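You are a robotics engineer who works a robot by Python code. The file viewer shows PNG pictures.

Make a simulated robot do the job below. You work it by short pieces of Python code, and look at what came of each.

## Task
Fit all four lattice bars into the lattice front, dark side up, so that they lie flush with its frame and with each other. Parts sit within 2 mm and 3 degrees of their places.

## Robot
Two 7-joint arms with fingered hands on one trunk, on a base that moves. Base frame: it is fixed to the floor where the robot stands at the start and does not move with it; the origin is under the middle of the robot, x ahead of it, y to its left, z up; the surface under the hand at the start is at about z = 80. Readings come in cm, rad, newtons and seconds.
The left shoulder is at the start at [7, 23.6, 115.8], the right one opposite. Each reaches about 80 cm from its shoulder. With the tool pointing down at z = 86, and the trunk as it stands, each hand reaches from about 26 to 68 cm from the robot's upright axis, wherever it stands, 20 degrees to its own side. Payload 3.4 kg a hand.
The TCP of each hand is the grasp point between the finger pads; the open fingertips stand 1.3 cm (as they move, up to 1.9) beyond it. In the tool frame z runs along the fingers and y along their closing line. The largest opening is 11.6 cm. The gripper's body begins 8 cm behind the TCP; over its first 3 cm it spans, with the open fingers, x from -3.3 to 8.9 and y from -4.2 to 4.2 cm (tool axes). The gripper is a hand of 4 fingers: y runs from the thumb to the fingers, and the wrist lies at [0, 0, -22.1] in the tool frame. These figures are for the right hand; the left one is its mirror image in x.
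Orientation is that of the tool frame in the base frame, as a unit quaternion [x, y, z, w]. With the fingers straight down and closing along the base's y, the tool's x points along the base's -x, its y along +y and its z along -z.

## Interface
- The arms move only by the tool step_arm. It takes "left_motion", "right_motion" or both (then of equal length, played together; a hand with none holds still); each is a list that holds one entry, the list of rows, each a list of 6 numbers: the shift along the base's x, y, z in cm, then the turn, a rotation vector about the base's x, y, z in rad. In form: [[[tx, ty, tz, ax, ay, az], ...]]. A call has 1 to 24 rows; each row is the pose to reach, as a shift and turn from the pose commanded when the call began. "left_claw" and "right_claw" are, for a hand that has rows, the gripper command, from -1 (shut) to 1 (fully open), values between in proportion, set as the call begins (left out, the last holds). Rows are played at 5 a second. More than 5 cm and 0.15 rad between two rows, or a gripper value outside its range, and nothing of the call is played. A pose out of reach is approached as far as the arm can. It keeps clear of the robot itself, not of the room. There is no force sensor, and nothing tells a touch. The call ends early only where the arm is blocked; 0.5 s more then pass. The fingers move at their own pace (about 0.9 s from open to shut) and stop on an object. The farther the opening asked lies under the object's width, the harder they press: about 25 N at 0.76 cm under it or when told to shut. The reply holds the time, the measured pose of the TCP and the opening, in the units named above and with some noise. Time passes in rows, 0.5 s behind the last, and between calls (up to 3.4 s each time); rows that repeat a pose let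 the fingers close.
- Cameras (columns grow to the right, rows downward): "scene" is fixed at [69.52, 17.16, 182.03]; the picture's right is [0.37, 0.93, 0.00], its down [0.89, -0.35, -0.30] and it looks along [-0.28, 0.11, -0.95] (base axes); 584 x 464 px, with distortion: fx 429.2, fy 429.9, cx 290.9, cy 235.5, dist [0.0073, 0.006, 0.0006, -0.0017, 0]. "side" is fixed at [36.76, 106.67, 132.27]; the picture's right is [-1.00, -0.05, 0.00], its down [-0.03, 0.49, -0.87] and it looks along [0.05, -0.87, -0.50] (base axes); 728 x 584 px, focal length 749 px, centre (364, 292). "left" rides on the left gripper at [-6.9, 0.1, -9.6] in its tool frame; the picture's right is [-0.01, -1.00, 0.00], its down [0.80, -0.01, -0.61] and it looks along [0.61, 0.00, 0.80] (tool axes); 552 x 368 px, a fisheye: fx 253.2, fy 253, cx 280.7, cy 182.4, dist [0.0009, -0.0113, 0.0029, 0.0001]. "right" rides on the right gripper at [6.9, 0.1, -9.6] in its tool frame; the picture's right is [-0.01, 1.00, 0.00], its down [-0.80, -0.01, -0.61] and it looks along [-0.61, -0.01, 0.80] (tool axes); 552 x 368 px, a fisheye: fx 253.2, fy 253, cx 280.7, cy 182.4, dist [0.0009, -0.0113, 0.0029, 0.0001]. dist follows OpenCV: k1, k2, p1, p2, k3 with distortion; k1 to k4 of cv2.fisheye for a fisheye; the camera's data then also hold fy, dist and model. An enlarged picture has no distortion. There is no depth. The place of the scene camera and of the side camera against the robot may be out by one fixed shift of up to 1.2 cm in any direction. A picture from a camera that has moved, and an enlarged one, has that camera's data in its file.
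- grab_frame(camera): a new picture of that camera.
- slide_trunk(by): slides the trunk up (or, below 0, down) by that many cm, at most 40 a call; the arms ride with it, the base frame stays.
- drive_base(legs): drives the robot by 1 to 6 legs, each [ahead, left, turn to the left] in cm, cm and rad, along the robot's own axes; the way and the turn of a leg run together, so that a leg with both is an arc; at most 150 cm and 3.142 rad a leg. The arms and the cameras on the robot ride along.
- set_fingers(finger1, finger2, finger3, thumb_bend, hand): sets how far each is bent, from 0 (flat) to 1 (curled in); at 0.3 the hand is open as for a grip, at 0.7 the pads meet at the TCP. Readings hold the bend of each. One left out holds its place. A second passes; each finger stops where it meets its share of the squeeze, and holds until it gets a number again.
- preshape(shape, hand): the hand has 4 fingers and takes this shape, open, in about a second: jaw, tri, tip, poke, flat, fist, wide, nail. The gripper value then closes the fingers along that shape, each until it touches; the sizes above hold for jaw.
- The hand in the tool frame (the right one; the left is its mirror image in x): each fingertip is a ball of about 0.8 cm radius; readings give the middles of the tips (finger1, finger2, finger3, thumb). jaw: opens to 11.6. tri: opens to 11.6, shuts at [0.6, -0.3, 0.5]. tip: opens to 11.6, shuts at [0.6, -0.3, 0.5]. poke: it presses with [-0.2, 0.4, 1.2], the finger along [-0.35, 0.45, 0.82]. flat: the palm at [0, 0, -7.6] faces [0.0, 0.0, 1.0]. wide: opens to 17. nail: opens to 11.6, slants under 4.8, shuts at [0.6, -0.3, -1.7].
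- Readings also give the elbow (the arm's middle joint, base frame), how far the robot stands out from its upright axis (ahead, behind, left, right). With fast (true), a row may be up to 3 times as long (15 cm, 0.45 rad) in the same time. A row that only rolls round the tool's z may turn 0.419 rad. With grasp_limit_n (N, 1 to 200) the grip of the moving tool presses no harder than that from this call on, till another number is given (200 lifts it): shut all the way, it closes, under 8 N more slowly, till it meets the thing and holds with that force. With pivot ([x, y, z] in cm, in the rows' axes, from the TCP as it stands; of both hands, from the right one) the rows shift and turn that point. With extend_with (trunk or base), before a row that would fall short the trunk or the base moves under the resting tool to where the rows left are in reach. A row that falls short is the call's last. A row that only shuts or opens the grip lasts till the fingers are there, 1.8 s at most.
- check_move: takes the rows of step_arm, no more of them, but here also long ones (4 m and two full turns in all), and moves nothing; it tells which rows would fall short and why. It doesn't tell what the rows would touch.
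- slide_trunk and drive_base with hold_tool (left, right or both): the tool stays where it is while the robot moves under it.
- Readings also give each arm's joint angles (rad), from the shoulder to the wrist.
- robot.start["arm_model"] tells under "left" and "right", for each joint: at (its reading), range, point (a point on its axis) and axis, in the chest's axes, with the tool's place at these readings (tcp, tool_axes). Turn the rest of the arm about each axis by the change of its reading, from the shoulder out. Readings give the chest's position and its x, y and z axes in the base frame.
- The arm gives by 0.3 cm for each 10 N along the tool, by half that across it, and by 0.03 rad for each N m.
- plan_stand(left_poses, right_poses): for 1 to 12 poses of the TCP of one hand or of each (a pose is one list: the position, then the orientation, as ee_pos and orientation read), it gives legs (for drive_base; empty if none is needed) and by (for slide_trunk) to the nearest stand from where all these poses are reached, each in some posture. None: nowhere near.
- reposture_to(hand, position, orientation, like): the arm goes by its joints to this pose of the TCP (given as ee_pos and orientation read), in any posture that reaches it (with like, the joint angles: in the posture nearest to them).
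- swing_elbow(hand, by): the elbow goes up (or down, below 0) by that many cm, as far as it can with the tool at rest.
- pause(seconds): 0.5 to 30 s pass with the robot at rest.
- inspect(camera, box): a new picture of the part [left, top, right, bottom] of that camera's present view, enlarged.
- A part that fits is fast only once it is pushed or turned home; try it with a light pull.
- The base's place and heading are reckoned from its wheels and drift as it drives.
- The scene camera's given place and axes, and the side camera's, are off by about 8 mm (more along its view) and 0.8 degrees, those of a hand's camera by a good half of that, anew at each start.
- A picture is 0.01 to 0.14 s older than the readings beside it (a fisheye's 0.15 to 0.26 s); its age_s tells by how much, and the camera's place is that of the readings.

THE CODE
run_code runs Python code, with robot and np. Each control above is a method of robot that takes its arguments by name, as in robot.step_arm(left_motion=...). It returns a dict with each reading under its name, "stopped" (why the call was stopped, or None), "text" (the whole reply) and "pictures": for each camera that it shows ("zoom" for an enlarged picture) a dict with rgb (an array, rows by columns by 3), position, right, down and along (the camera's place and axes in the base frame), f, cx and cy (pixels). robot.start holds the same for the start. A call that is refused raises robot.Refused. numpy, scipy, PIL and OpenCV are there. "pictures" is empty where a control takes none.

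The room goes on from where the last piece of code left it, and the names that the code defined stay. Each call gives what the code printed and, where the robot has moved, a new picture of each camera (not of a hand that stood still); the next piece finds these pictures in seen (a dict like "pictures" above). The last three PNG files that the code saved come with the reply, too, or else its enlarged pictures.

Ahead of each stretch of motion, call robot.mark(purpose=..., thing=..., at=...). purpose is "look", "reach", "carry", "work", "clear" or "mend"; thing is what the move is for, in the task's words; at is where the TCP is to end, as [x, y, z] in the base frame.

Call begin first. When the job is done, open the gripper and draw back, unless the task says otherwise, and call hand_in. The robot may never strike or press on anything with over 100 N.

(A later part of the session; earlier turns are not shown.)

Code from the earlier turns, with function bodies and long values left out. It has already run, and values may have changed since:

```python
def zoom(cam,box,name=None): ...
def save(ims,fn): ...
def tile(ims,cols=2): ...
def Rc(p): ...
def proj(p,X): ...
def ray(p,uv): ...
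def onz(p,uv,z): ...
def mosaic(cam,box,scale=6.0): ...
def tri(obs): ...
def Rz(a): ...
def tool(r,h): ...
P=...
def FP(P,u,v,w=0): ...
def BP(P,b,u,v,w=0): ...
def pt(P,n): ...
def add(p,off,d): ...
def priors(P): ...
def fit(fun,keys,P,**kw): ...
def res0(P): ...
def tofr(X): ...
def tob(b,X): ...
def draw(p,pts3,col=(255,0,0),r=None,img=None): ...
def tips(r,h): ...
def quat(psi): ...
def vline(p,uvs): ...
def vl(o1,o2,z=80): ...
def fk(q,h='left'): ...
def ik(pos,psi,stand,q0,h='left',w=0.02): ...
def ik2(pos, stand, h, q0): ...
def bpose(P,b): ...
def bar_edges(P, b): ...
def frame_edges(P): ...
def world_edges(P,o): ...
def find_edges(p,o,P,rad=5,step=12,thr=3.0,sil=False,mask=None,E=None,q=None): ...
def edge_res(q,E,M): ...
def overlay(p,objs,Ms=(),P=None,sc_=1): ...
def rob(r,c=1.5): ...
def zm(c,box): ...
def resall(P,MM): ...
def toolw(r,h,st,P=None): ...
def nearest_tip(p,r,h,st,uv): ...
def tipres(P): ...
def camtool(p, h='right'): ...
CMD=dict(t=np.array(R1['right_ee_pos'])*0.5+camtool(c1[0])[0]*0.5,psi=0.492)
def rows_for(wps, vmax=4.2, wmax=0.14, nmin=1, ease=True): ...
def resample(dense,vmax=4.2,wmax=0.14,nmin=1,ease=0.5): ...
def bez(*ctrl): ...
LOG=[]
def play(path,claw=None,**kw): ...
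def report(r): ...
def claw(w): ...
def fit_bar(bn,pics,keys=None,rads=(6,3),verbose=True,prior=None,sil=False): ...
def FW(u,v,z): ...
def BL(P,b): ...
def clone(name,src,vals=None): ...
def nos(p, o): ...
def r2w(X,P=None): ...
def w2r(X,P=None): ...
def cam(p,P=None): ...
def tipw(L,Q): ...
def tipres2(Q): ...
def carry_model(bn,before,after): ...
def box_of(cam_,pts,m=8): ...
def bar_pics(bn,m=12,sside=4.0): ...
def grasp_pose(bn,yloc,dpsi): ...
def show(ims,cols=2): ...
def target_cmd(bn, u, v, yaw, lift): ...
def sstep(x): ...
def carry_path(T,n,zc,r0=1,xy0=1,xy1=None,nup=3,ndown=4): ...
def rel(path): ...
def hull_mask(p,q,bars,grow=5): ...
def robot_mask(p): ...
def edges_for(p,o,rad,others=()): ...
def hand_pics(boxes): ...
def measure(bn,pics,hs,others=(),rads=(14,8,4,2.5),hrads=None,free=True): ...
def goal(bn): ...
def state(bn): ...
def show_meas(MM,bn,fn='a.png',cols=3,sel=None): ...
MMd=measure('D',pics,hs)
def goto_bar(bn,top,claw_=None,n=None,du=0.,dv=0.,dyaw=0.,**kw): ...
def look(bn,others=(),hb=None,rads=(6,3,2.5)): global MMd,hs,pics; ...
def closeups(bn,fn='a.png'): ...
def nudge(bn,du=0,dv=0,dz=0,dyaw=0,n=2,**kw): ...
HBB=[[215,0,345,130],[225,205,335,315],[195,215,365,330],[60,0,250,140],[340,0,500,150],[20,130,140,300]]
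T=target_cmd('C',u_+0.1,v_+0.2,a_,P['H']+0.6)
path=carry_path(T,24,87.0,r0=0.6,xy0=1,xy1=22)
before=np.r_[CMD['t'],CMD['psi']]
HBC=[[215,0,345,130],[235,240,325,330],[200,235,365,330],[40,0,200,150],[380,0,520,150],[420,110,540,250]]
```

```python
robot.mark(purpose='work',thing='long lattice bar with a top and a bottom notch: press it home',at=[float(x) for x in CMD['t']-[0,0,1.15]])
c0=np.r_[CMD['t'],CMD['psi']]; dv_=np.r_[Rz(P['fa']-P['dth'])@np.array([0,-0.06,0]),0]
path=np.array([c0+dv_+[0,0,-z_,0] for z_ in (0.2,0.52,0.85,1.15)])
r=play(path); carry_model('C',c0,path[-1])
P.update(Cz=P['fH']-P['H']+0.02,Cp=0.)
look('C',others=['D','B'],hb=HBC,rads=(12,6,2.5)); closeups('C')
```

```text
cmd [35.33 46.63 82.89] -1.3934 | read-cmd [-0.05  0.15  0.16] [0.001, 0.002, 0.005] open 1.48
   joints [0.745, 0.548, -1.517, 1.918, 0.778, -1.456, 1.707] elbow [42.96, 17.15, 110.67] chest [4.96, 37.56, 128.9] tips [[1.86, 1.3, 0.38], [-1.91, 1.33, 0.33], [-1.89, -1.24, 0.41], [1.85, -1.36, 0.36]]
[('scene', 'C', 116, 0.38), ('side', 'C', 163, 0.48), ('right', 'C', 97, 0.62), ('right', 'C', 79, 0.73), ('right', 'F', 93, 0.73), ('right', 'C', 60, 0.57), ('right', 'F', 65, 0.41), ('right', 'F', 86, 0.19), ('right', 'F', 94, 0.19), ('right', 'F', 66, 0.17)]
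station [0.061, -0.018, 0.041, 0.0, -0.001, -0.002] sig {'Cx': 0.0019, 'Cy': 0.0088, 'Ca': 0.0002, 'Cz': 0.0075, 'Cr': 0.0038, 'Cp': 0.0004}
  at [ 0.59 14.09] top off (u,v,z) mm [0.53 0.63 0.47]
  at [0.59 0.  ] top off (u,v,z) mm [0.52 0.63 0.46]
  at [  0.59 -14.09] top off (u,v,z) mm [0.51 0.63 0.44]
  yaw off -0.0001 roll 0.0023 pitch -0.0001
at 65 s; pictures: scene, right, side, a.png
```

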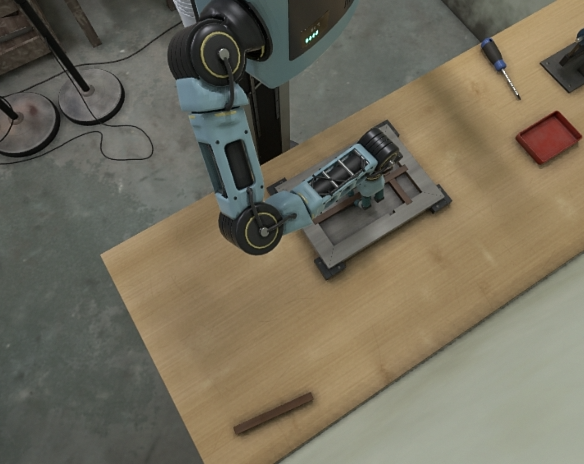

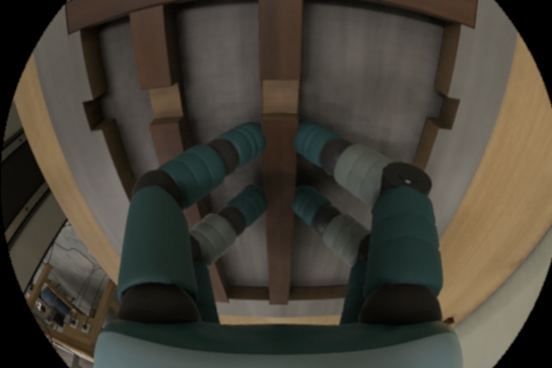

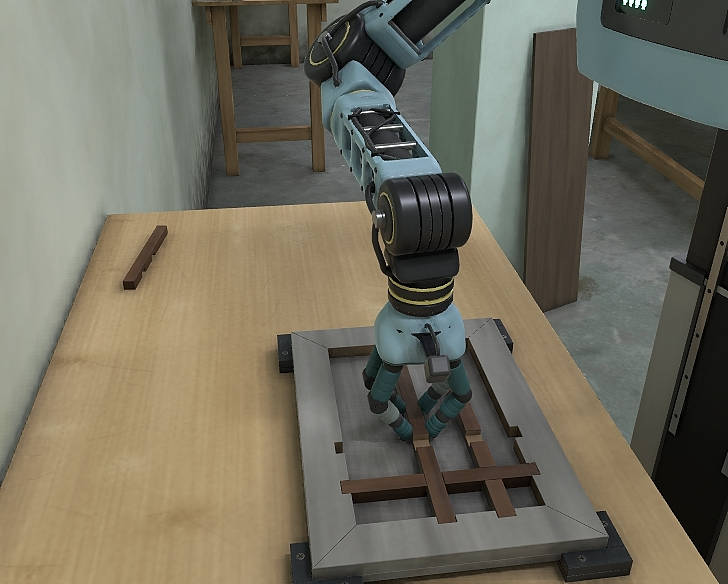

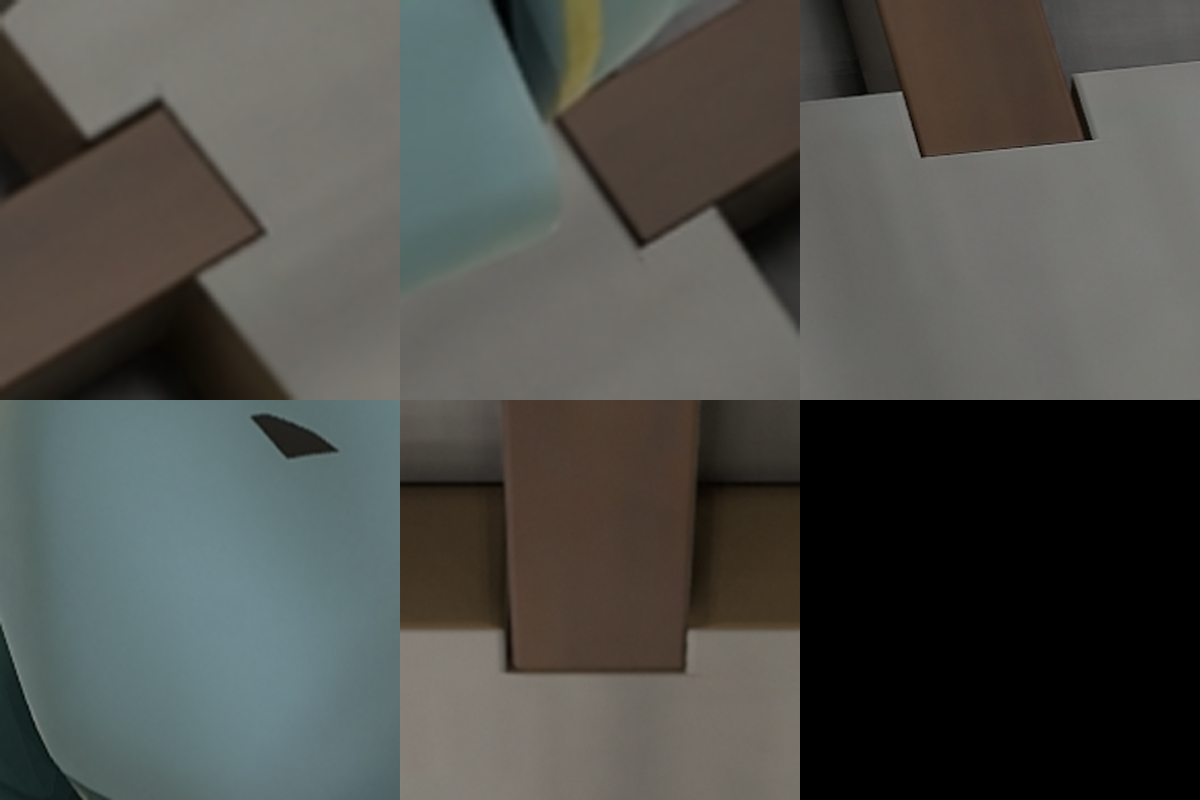

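```python
picsA=bar_pics('A'); Ms=fit_bar('A',picsA,rads=(6,3)); print('A in frame coords',tofr(BP(P,'A',0,0)))
gA=grasp_pose('A',-P['u2'],-np.pi/2)+[0.1,0,0,0]; c0=np.r_[CMD['t'],CMD['psi']]; print(gA)
up=np.array([c0+[0,0,0.2,0],c0+[0,0,1.3,0],c0+[0,0,3.0,0]])
sv=dict(CMD); CMD['t']=up[-1][:3].copy()
p2=resample(bez([c0[0]+4,c0[1]-3,94,c0[3]],gA+[-8,7,15.4,0],gA+[0,0,15.4,0]),vmax=4.6,ease=0.3); CMD.update(sv)
pathA=np.vstack([up,p2]); tx=robot.check_move(right_motion=[rel(pathA)])['text']; print(len(pathA),tx)
if tx.startswith('every') and len(pathA)<=24:
    robot.mark(purpose='reach',thing='short lattice bar with two bottom notches',at=[float(x) for x in gA[:3]])
    r=play(pathA,claw=claw(2.8))
    picsA=bar_pics('A'); Ms=fit_bar('A',picsA,rads=(6,3))
    hb=[zm('right',[215,0,345,130])]
    save(tile([overlay(p,'A') for p in picsA+hb],3),'a.png')
```

```text
A {'Ax': (74.6512, 0.0024), 'Ay': (9.3302, 0.0091), 'Aa': (0.0318, 0.0004)} [('scene', 79, 0.32), ('side', 70, 0.15)]
A in frame coords [[ 32.41 -44.7   -1.71]]
[74.58  7.84 81.41 -1.55]
20 every row is in reach
right fingertips at the last pose, as now bent (base frame): [[75.8, 9.8, 96.4], [75.9, 6.0, 96.4], [73.3, 5.9, 96.4], [73.2, 9.6, 96.4]]
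cmd [74.58  7.84 96.81] -1.5495 | read-cmd [ 0.06 -0.2   0.1 ] [-0.0, 0.006, 0.004] open 2.66
   joints [1.093, 1.159, -1.147, 0.894, 1.438, -1.443, 0.171] elbow [44.39, 4.58, 123.48] chest [5.07, 37.36, 128.6] tips [[1.84, 2.2, 0.5], [-1.84, 2.1, 0.39], [-1.87, -2.16, 0.51], [1.75, -2.18, 0.5]]
A {'Ax': (74.653, 0.0032), 'Ay': (9.3433, 0.0108), 'Aa': (0.0326, 0.0006)} [('scene', 44, 0.39), ('side', 70, 0.15)]
at 70 s; pictures: scene, right, side, a.png
```

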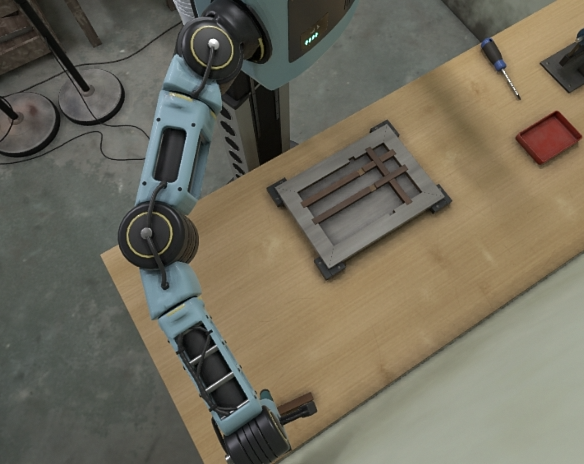

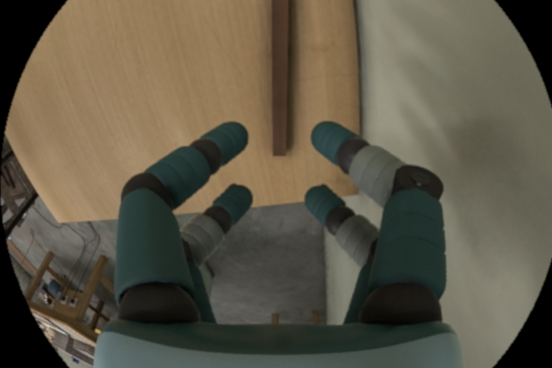

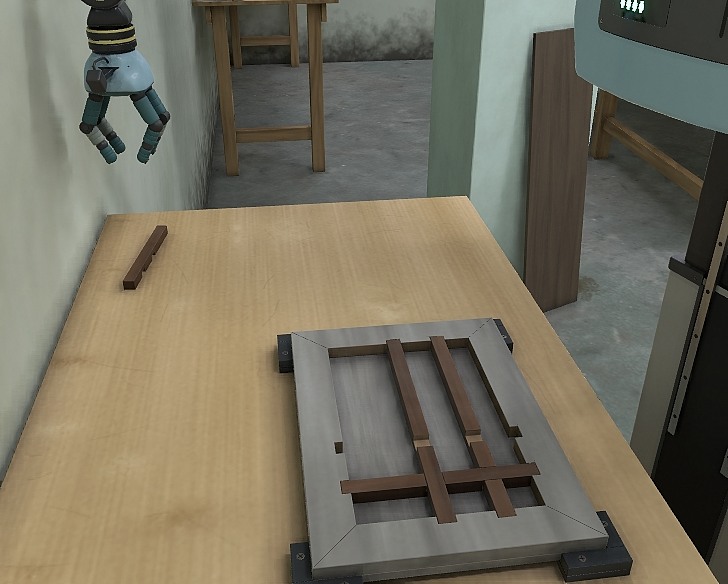

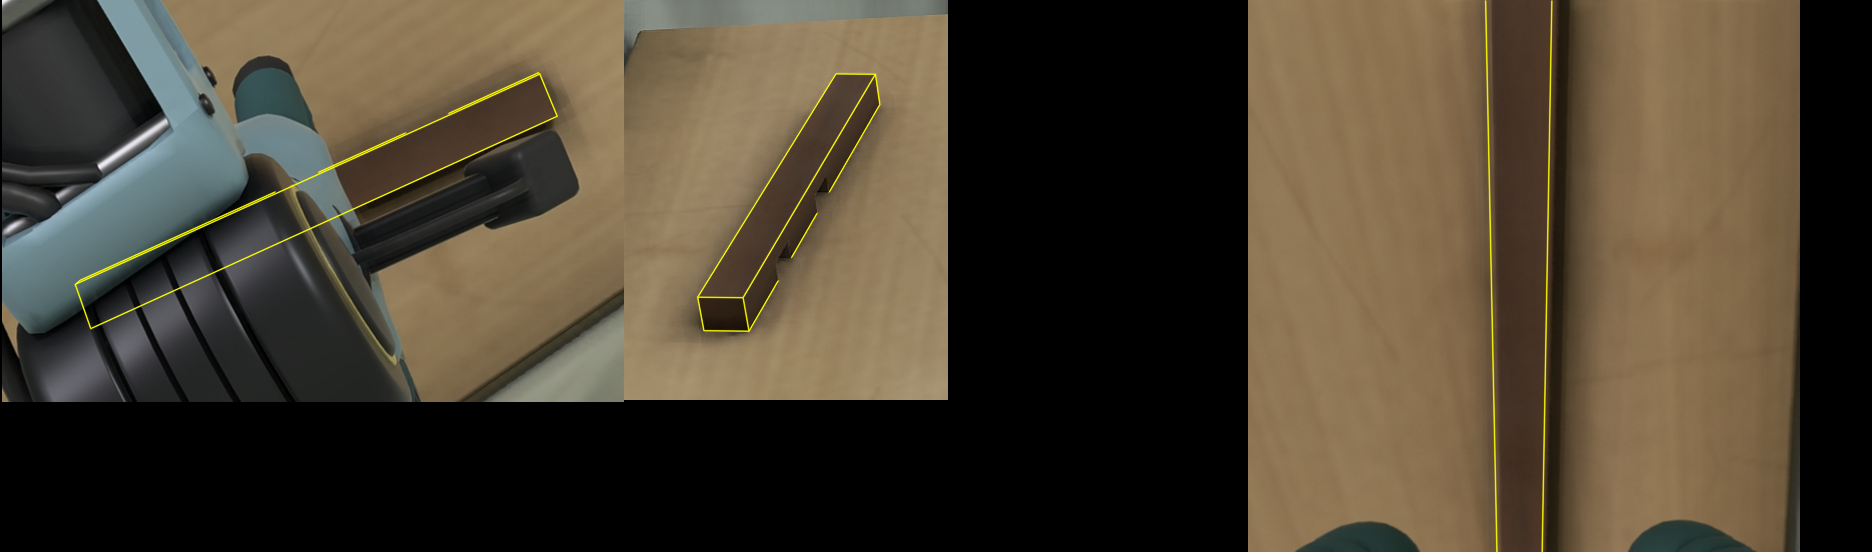

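```python
r=robot.slide_trunk(by=-13); CMD['t']=CMD['t']-[0,0,13]; LOG.append((np.r_[CMD['t'],CMD['psi']],r)); report(r)
picsA=bar_pics('A',sside=6.0); Ms=fit_bar('A',picsA,rads=(6,3))
hb=[zm('right',[215,0,345,130]),zm('right',[205,110,355,270])]
tp=tipw(LOG[-1],P); print(tob('A',tp).mean(0))
zs_=zm('side',[85,200,206,297])
save(tile([draw(p,tp,r=0.8,img=overlay(p,'A')) for p in [picsA[0],zs_]+hb]),'a.png')
```

```text
cmd [74.58  7.84 83.81] -1.5495 | read-cmd [-0.11 -0.21  0.19] [-0.004, 0.001, 0.007] open 2.66
   joints [1.094, 1.162, -1.157, 0.904, 1.44, -1.438, 0.178] elbow [44.17, 4.57, 110.5] chest [5.1, 37.35, 115.77] tips [[1.84, 2.2, 0.5], [-1.84, 2.1, 0.39], [-1.87, -2.16, 0.51], [1.75, -2.18, 0.5]]
A {'Ax': (74.6447, 0.0024), 'Ay': (9.3409, 0.0082), 'Aa': (0.0324, 0.0004)} [('scene', 42, 0.58), ('side', 91, 0.12)]
[ 0.04 -0.74  2.09]
at 72 s; pictures: scene, right, left, side, a.png
```

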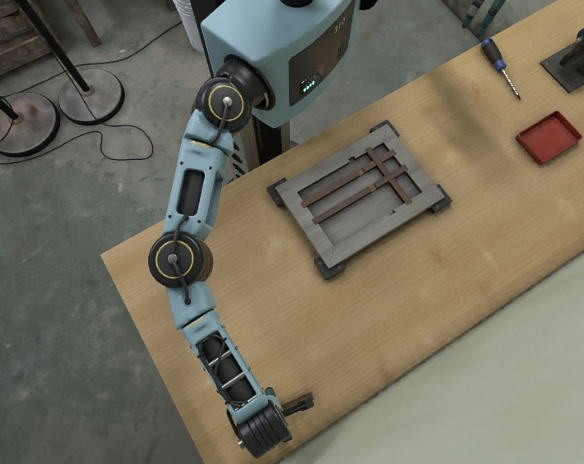

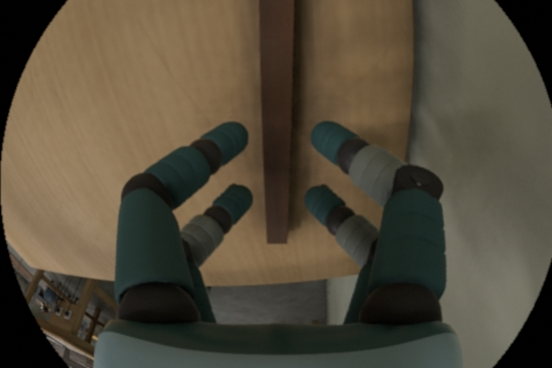

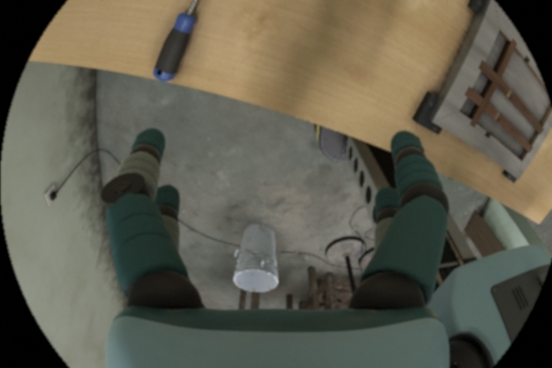

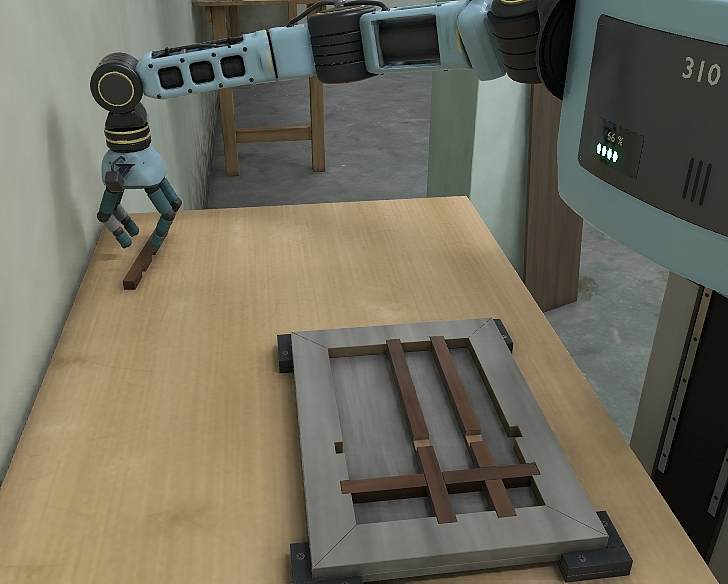

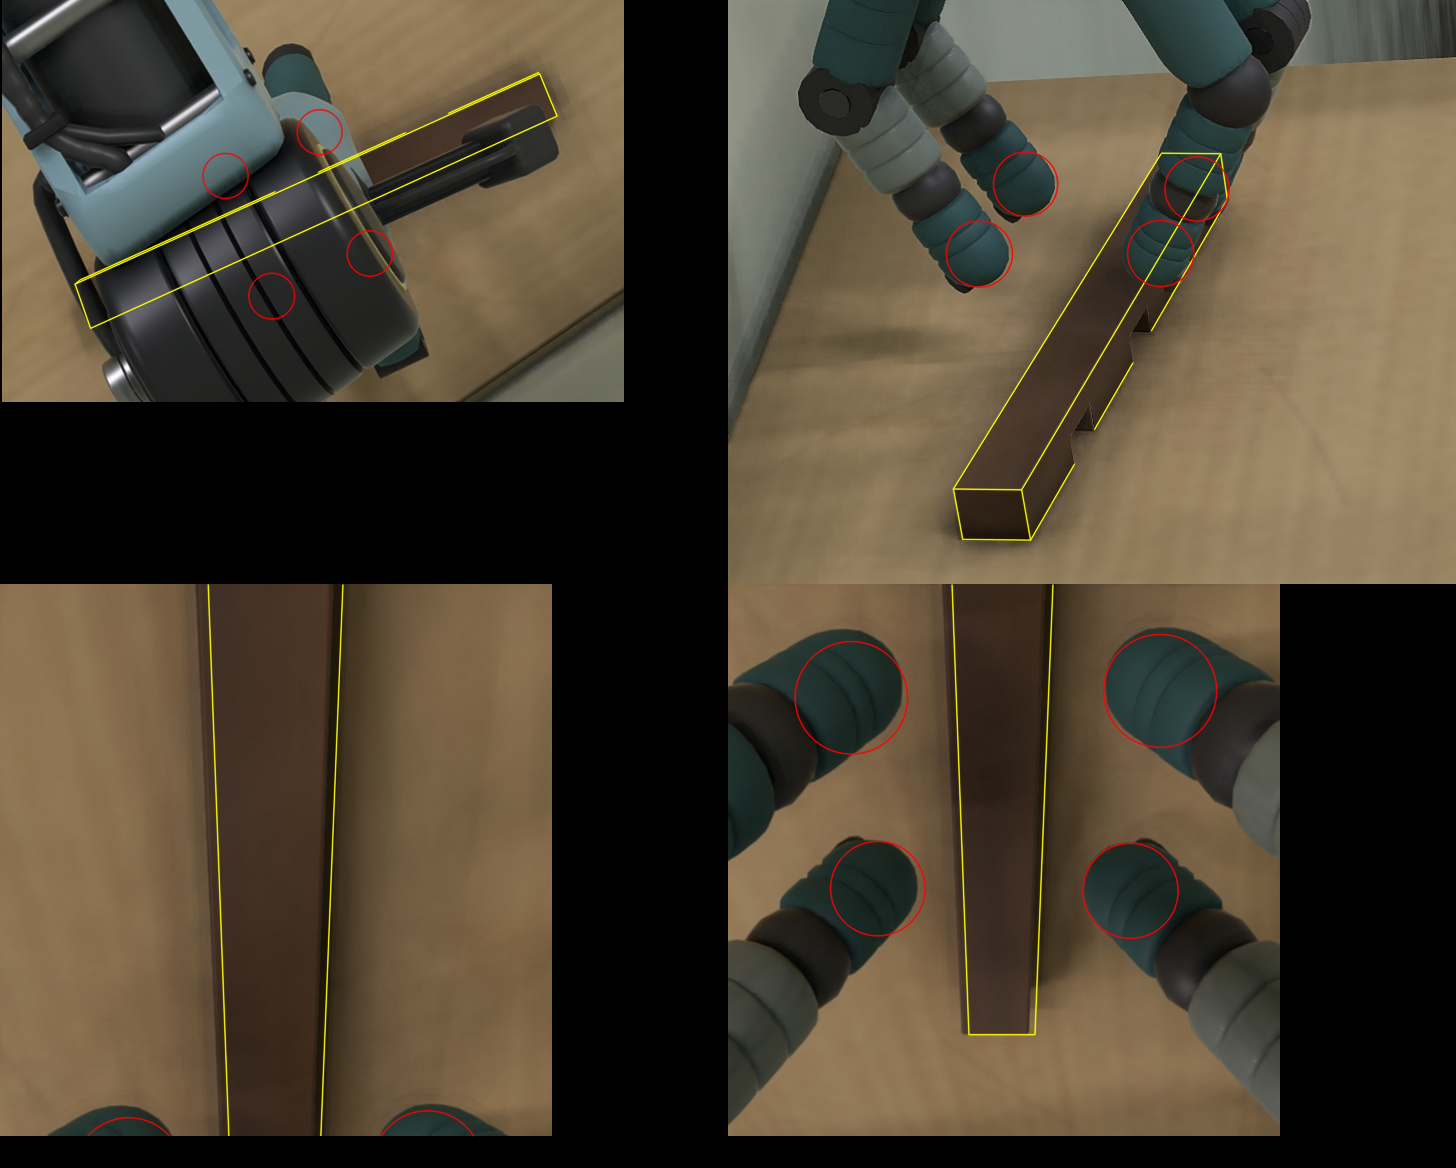

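```python
gA=np.r_[CMD['t'],CMD['psi']]+[-0.1,0.08,-2.47,-0.003]
r=play(resample(bez(gA),vmax=1.3))
r=play(np.array([gA]),claw=-1.0,grasp_limit_n=15)
picsA=bar_pics('A',sside=6.0)
Ms=fit_bar('A',picsA,rads=(14,8,4)); Ms=fit_bar('A',picsA,keys=['A'+k for k in 'xyazrp'],rads=(4,2.5),prior=lambda Q:[Q['Ar']/0.02,Q['Ap']/0.01])
tp=tipw(LOG[-1],P); print(tob('A',tp))
save(tile([overlay(p,'A',[M]) for p,M,_ in Ms]),'a.png')
T=target_cmd('A',*goal('A'),P['H']+0.55); print(T)
pathA=carry_path(T,24,87.0,r0=2,xy0=1,xy1=23)
print(np.abs(np.diff(np.vstack([np.r_[CMD['t'],CMD['psi']],pathA]),axis=0)).max(0))
for w_ in pathA[:12]:
    ang=P['Aa']+w_[3]-CMD['psi']-P['fa']; uu=tofr(r2w(w_[:3]))[0,0]; print(round(float(uu+9.8*abs(np.sin(ang))+0.8),1),end=' ')
print(robot.check_move(right_motion=[rel(pathA)])['text'])
```

```text
cmd [74.48  7.92 81.34] -1.5525 | read-cmd [-0.12 -0.09  0.11] [-0.004, 0.004, 0.0] open 2.66
   joints [1.049, 1.129, -1.157, 0.86, 1.447, -1.384, 0.173] elbow [44.51, 5.2, 109.78] chest [5.06, 37.35, 115.77] tips [[1.84, 2.2, 0.5], [-1.84, 2.1, 0.39], [-1.87, -2.16, 0.51], [1.75, -2.18, 0.5]]
cmd [74.48  7.92 81.34] -1.5525 | read-cmd [ 0.07 -0.03 -0.  ] [-0.003, 0.003, 0.0] open 0.97
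   joints [1.049, 1.131, -1.157, 0.862, 1.447, -1.384, 0.173] elbow [44.51, 5.2, 109.78] chest [5.1, 37.36, 115.77] tips [[1.92, 1.59, 0.46], [-1.84, 1.35, 0.48], [-1.88, -1.18, 0.46], [1.84, -1.1, 0.4]]
A {'Ax': (74.8647, 0.003), 'Ay': (9.3063, 0.01), 'Aa': (0.0118, 0.0005)} [('scene', 45, 1.71), ('side', 76, 0.49)]
A {'Ax': (74.8246, 0.0068), 'Ay': (9.3182, 0.0096), 'Aa': (0.0126, 0.0007), 'Az': (0.0695, 0.0095), 'Ar': (0.0203, 0.0041), 'Ap': (-0.0002, 0.0011)} [('scene', 38, 0.54), ('side', 70, 0.11)]
[[ 1.43  1.43 -0.47]
 [ 1.25 -2.33 -0.48]
 [-1.28 -2.41 -0.45]
 [-1.26  1.31 -0.4 ]]
[34.54 50.14 84.86  0.19]
[2.72 2.87 2.83 0.08]
34.8 34.7 33.7 32.0 30.7 30.1 29.2 28.2 27.1 25.7 24.3 22.9 every row is in reach
right fingertips at the last pose, as now bent (base frame): [[32.3, 51.2, 84.4], [36.1, 51.8, 84.4], [36.6, 49.3, 84.4], [32.9, 48.7, 84.5]]
at 75 s; pictures: scene, right, side, a.png
```

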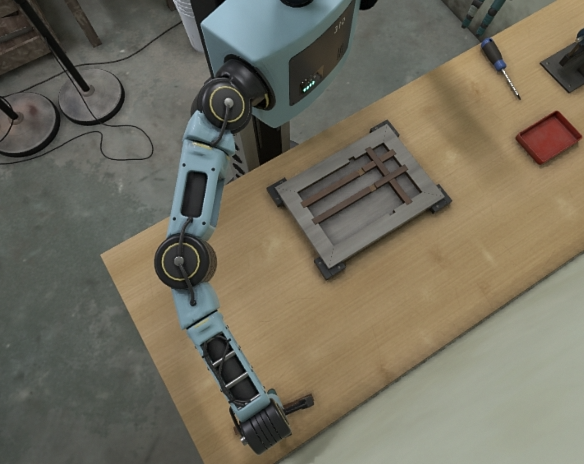

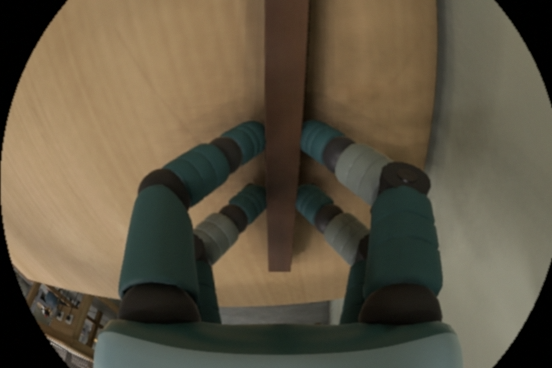

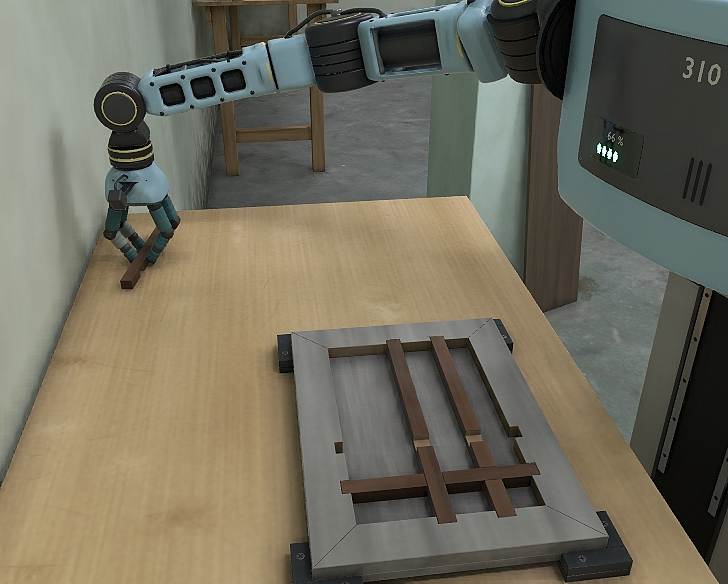

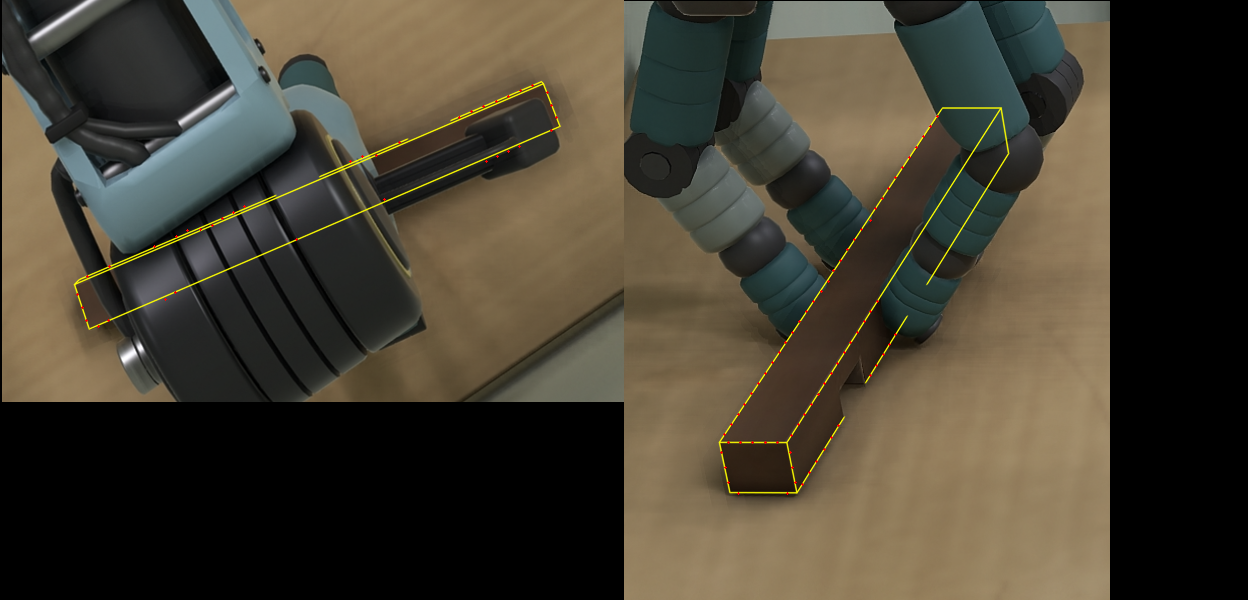

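```python
robot.mark(purpose='carry',thing='short lattice bar with two bottom notches',at=[float(x) for x in T[:3]-[0,0,1.9]])
before=np.r_[CMD['t'],CMD['psi']]
r=play(pathA); carry_model('A',before,np.r_[CMD['t'],CMD['psi']])
look('A',others=['D','B','C'],hb=HBB,rads=(20,10,5,2.5))
show_meas(MMd,'A','a.png',3,['right']); show_meas(MMd,'A','b.png',1,['scene','side'])
print(tofr(tipw(LOG[-1],P)))
```

```text
cmd [34.54 50.14 84.86] 0.1945 | read-cmd [-0.11 -0.01  0.09] [-0.002, -0.002, -0.002] open 1.03
   joints [1.11, 0.456, -1.463, 2.103, 1.161, -1.689, 0.33] elbow [47.32, 22.32, 104.67] chest [5.0, 37.51, 115.83] tips [[1.85, 1.47, 0.47], [-1.92, 1.35, 0.39], [-1.88, -1.18, 0.46], [1.9, -1.17, 0.34]]
[('scene', 'A', 56, 0.22), ('side', 'A', 239, 0.15), ('right', 'A', 102, 0.73), ('right', 'A', 65, 0.68), ('right', 'F', 84, 0.41), ('right', 'A', 39, 0.55), ('right', 'F', 59, 0.25), ('right', 'F', 92, 0.22), ('right', 'F', 118, 0.53), ('right', 'A', 15, 0.46), ('right', 'F', 56, 0.29)]
station [-0.083, -0.116, 0.124, 0.0, 0.002, 0.001] sig {'Ax': 0.0024, 'Ay': 0.0033, 'Aa': 0.0003, 'Az': 0.0029, 'Ar': 0.0015, 'Ap': 0.0003}
  at [9.09 3.58] top off (u,v,z) mm [-0.93  0.07 18.56]
  at [0.   3.58] top off (u,v,z) mm [-0.93 -0.36 18.97]
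  at [-9.09  3.58] top off (u,v,z) mm [-0.93 -0.8  19.38]
  yaw off 0.0048 roll 0.0075 pitch 0.0045
[[-1.42  4.87  1.38]
 [ 2.35  4.8   1.47]
 [ 2.34  2.27  1.4 ]
 [-1.44  2.23  1.52]]
at 81 s; pictures: scene, right, side, a.png, b.png
```

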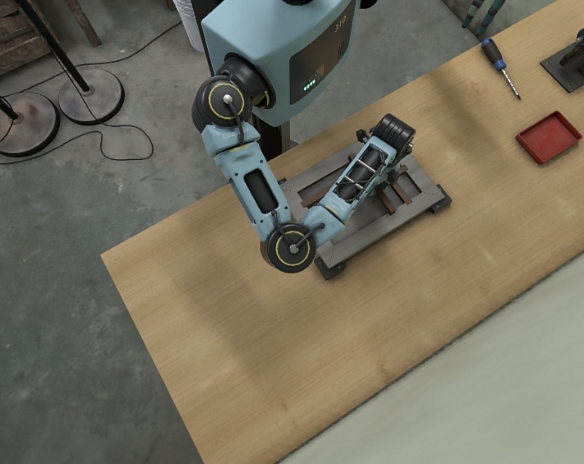

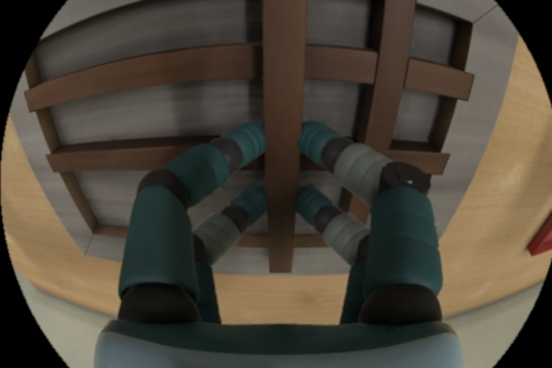

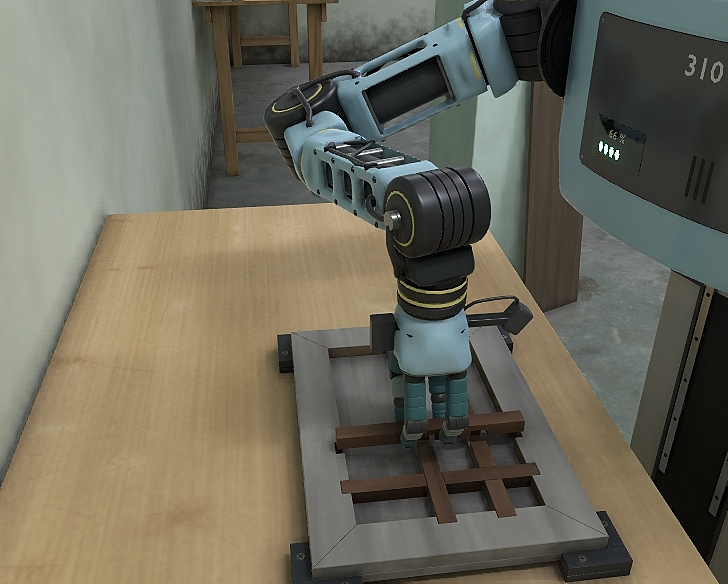

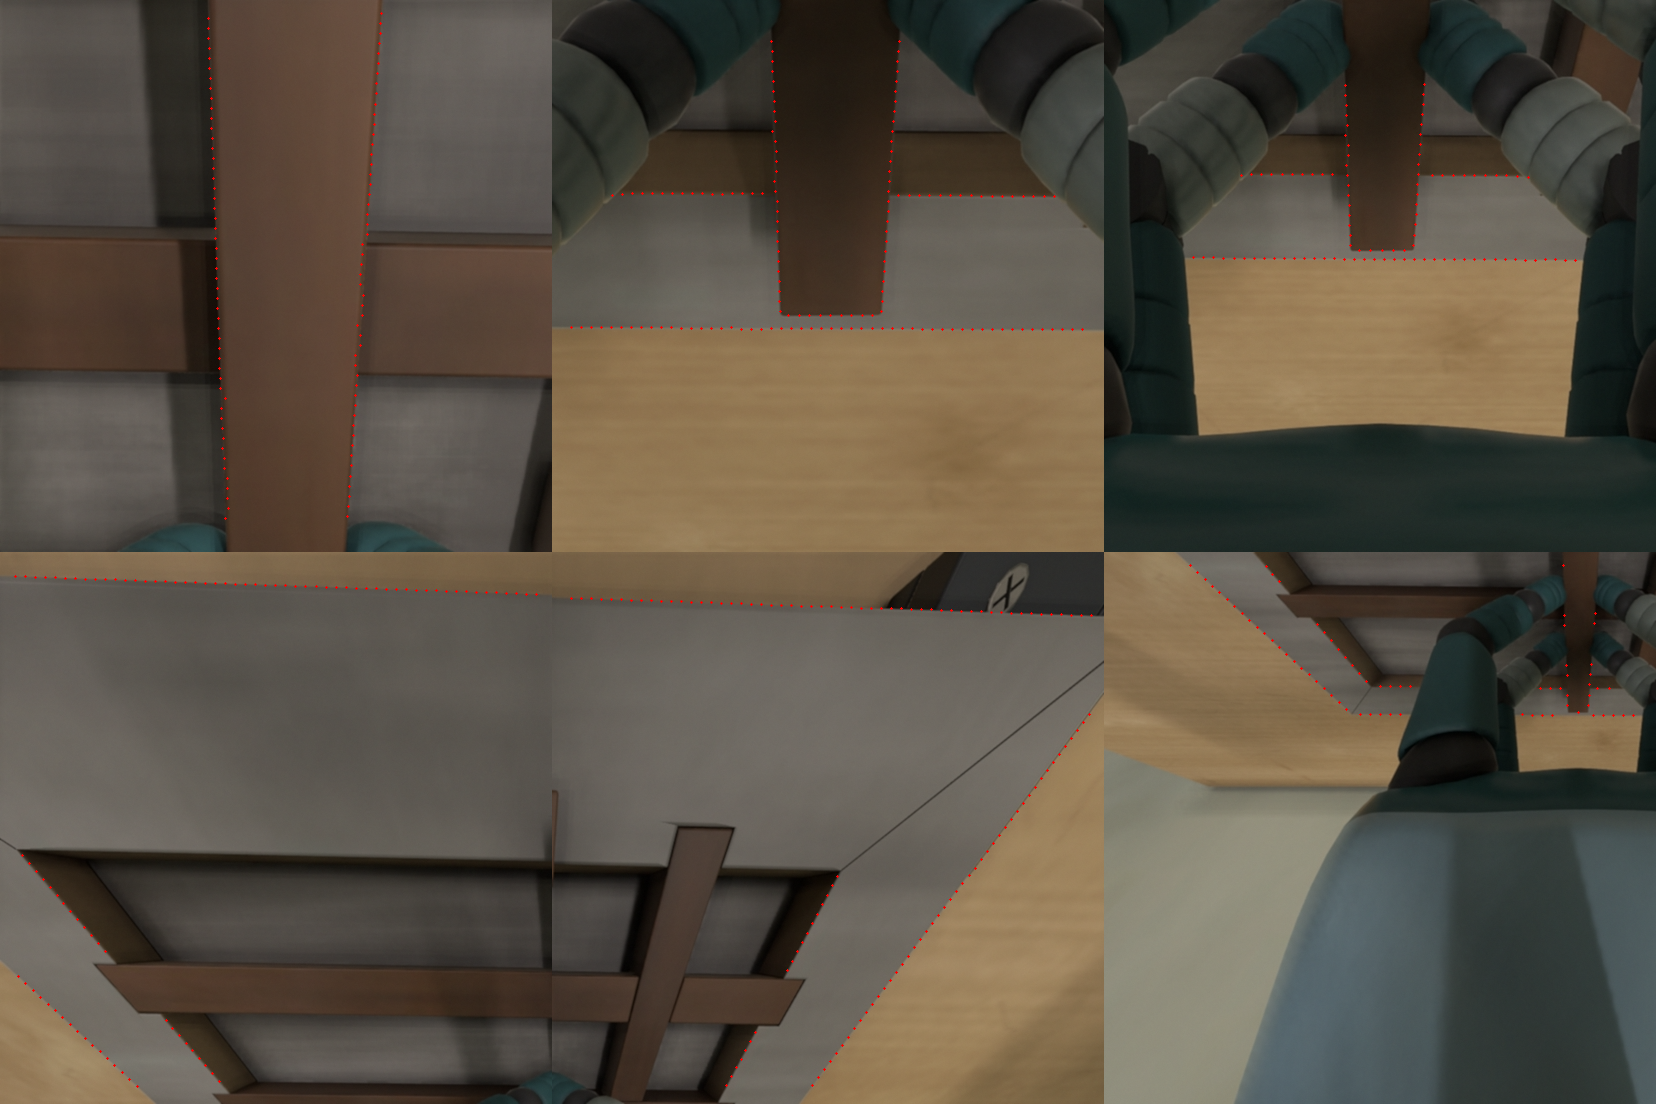

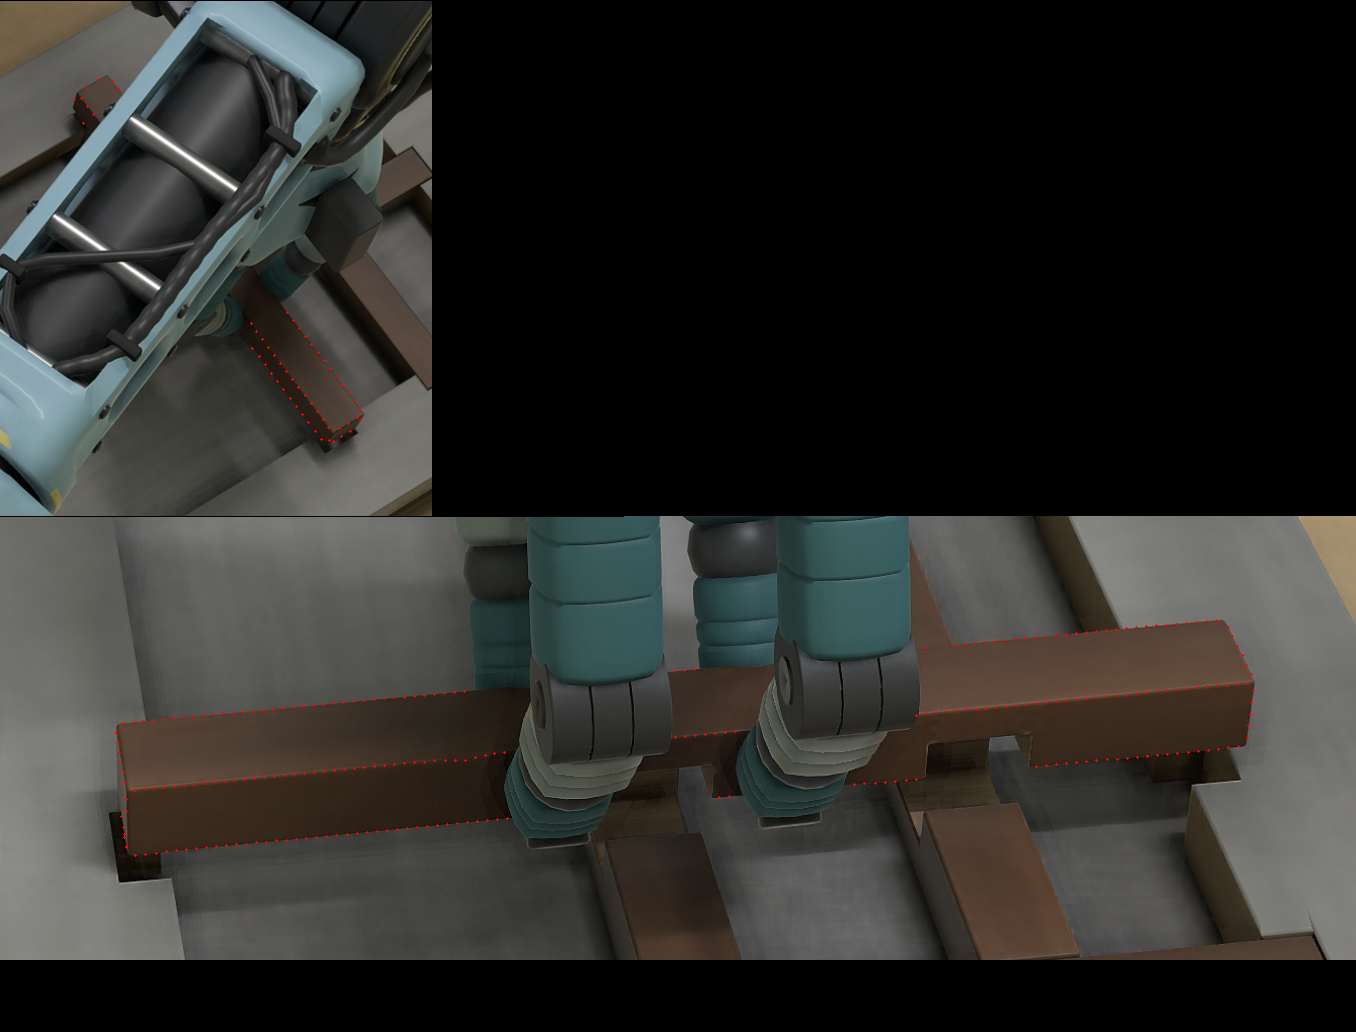

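```python
u_,v_,a_=goal('A'); T=target_cmd('A',u_+0.015,v_+0.015,a_-0.001,P['H']-0.33); c0=np.r_[CMD['t'],CMD['psi']]
path=np.array([np.r_[T[:2],c0[2]+(T[2]-c0[2])*s_,T[3]] for s_ in (0.25,0.5,0.75,1.0)])
r=play(path); carry_model('A',c0,T)
look('A',others=['D','B','C'],hb=HBB,rads=(16,8,4,2.5)); closeups('A')
```

```text
cmd [34.63 50.21 83.96] 0.1887 | read-cmd [-0.01  0.    0.32] [-0.002, -0.0, 0.004] open 1.04
   joints [1.098, 0.459, -1.473, 2.091, 1.147, -1.676, 0.318] elbow [47.02, 22.35, 104.45] chest [5.0, 37.51, 115.83] tips [[1.85, 1.47, 0.47], [-1.92, 1.35, 0.39], [-1.88, -1.18, 0.46], [1.9, -1.17, 0.34]]
[('scene', 'A', 51, 0.39), ('side', 'A', 227, 0.09), ('right', 'A', 102, 1.12), ('right', 'A', 52, 1.01), ('right', 'F', 90, 0.27), ('right', 'A', 32, 0.48), ('right', 'F', 63, 0.1), ('right', 'F', 36, 0.15), ('right', 'F', 99, 0.4), ('right', 'A', 14, 0.51), ('right', 'F', 61, 0.16)]
station [0.055, 0.02, 0.012, -0.002, -0.002, 0.0] sig {'Ax': 0.0031, 'Ay': 0.0041, 'Aa': 0.0004, 'Az': 0.0035, 'Ar': 0.0015, 'Ap': 0.0004}
  at [9.09 3.58] top off (u,v,z) mm [0.19 0.18 9.37]
  at [0.   3.58] top off (u,v,z) mm [ 0.22 -0.39 11.8 ]
  at [-9.09  3.58] top off (u,v,z) mm [ 0.26 -0.96 14.24]
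  yaw off 0.0064 roll 0.0106 pitch 0.0268
at 82 s; pictures: scene, right, side, a.png
```

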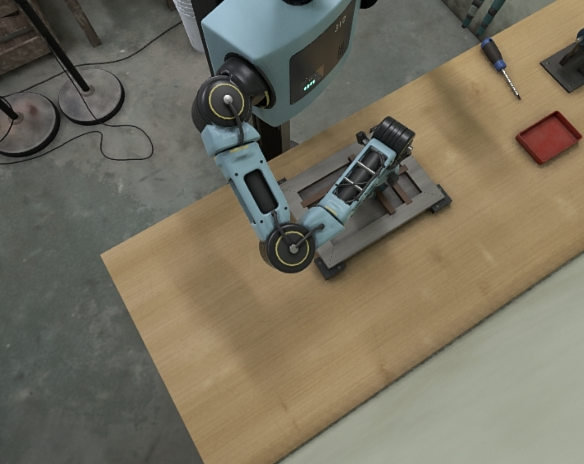

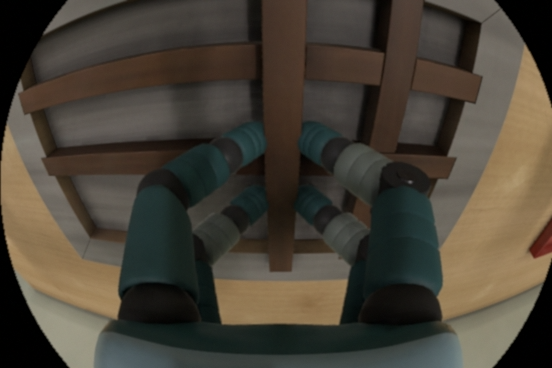

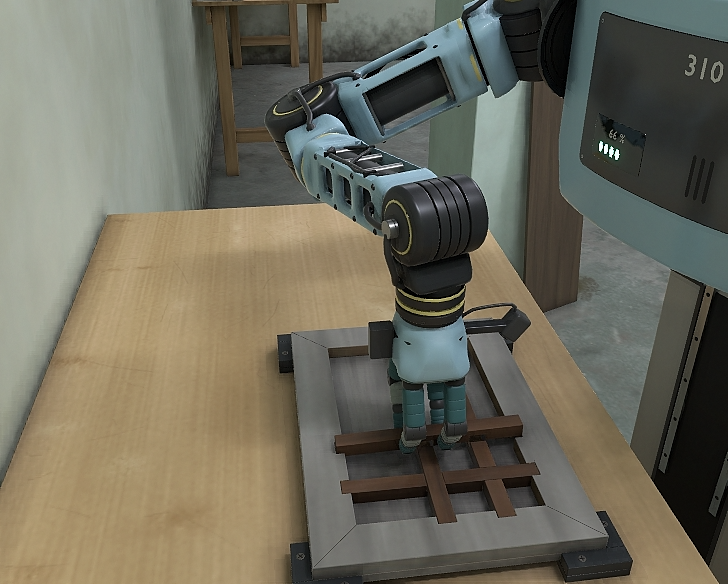

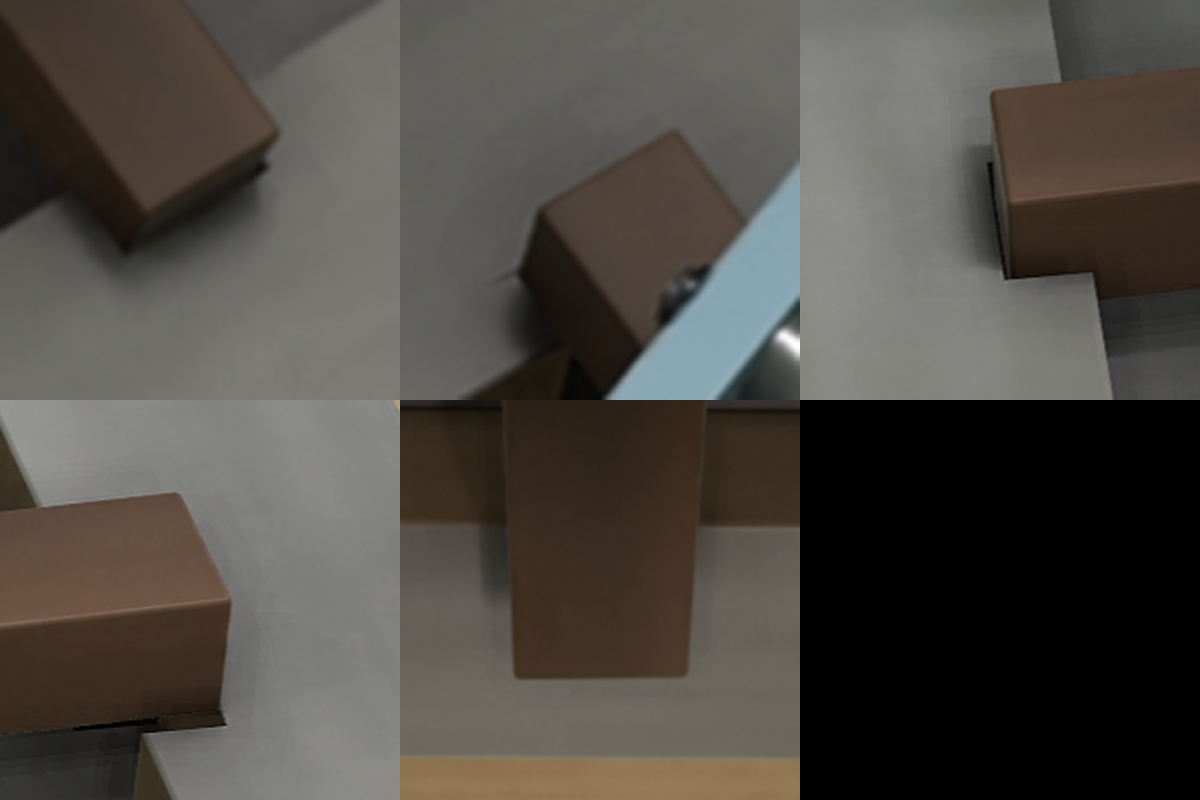

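```python
r=nudge('A',dv=0.07,dz=0.02,dyaw=-0.008)
P['Ap']=0.015; P['Az']-=0.08
look('A',others=['D','B','C'],hb=HBB,rads=(18,10,5,2.5)); closeups('A')
```

```text
cmd [34.62 50.27 83.98] 0.1807 | read-cmd [-0.07 -0.08  0.15] [-0.007, 0.005, 0.006] open 1.02
   joints [1.096, 0.457, -1.473, 2.084, 1.15, -1.674, 0.319] elbow [47.0, 22.14, 104.42] chest [5.0, 37.5, 115.83] tips [[1.92, 1.39, 0.46], [-1.92, 1.35, 0.39], [-1.88, -1.18, 0.46], [1.9, -1.17, 0.34]]
[('scene', 'A', 57, 0.41), ('side', 'A', 219, 0.11), ('right', 'A', 103, 1.02), ('right', 'A', 62, 0.69), ('right', 'F', 91, 0.26), ('right', 'A', 37, 0.5), ('right', 'F', 64, 0.19), ('right', 'F', 33, 0.28), ('right', 'F', 80, 0.48), ('right', 'A', 14, 0.41), ('right', 'F', 61, 0.13)]
station [-0.077, -0.01, 0.088, -0.003, 0.002, -0.003] sig {'Ax': 0.004, 'Ay': 0.0043, 'Aa': 0.0005, 'Az': 0.0035, 'Ar': 0.0015, 'Ap': 0.0005}
  at [9.09 3.58] top off (u,v,z) mm [0.31 0.27 7.54]
  at [0.   3.58] top off (u,v,z) mm [ 0.37 -0.27 10.92]
  at [-9.09  3.58] top off (u,v,z) mm [ 0.44 -0.8  14.31]
  yaw off 0.0061 roll 0.0118 pitch 0.0373
at 83 s; pictures: scene, side, a.png
```

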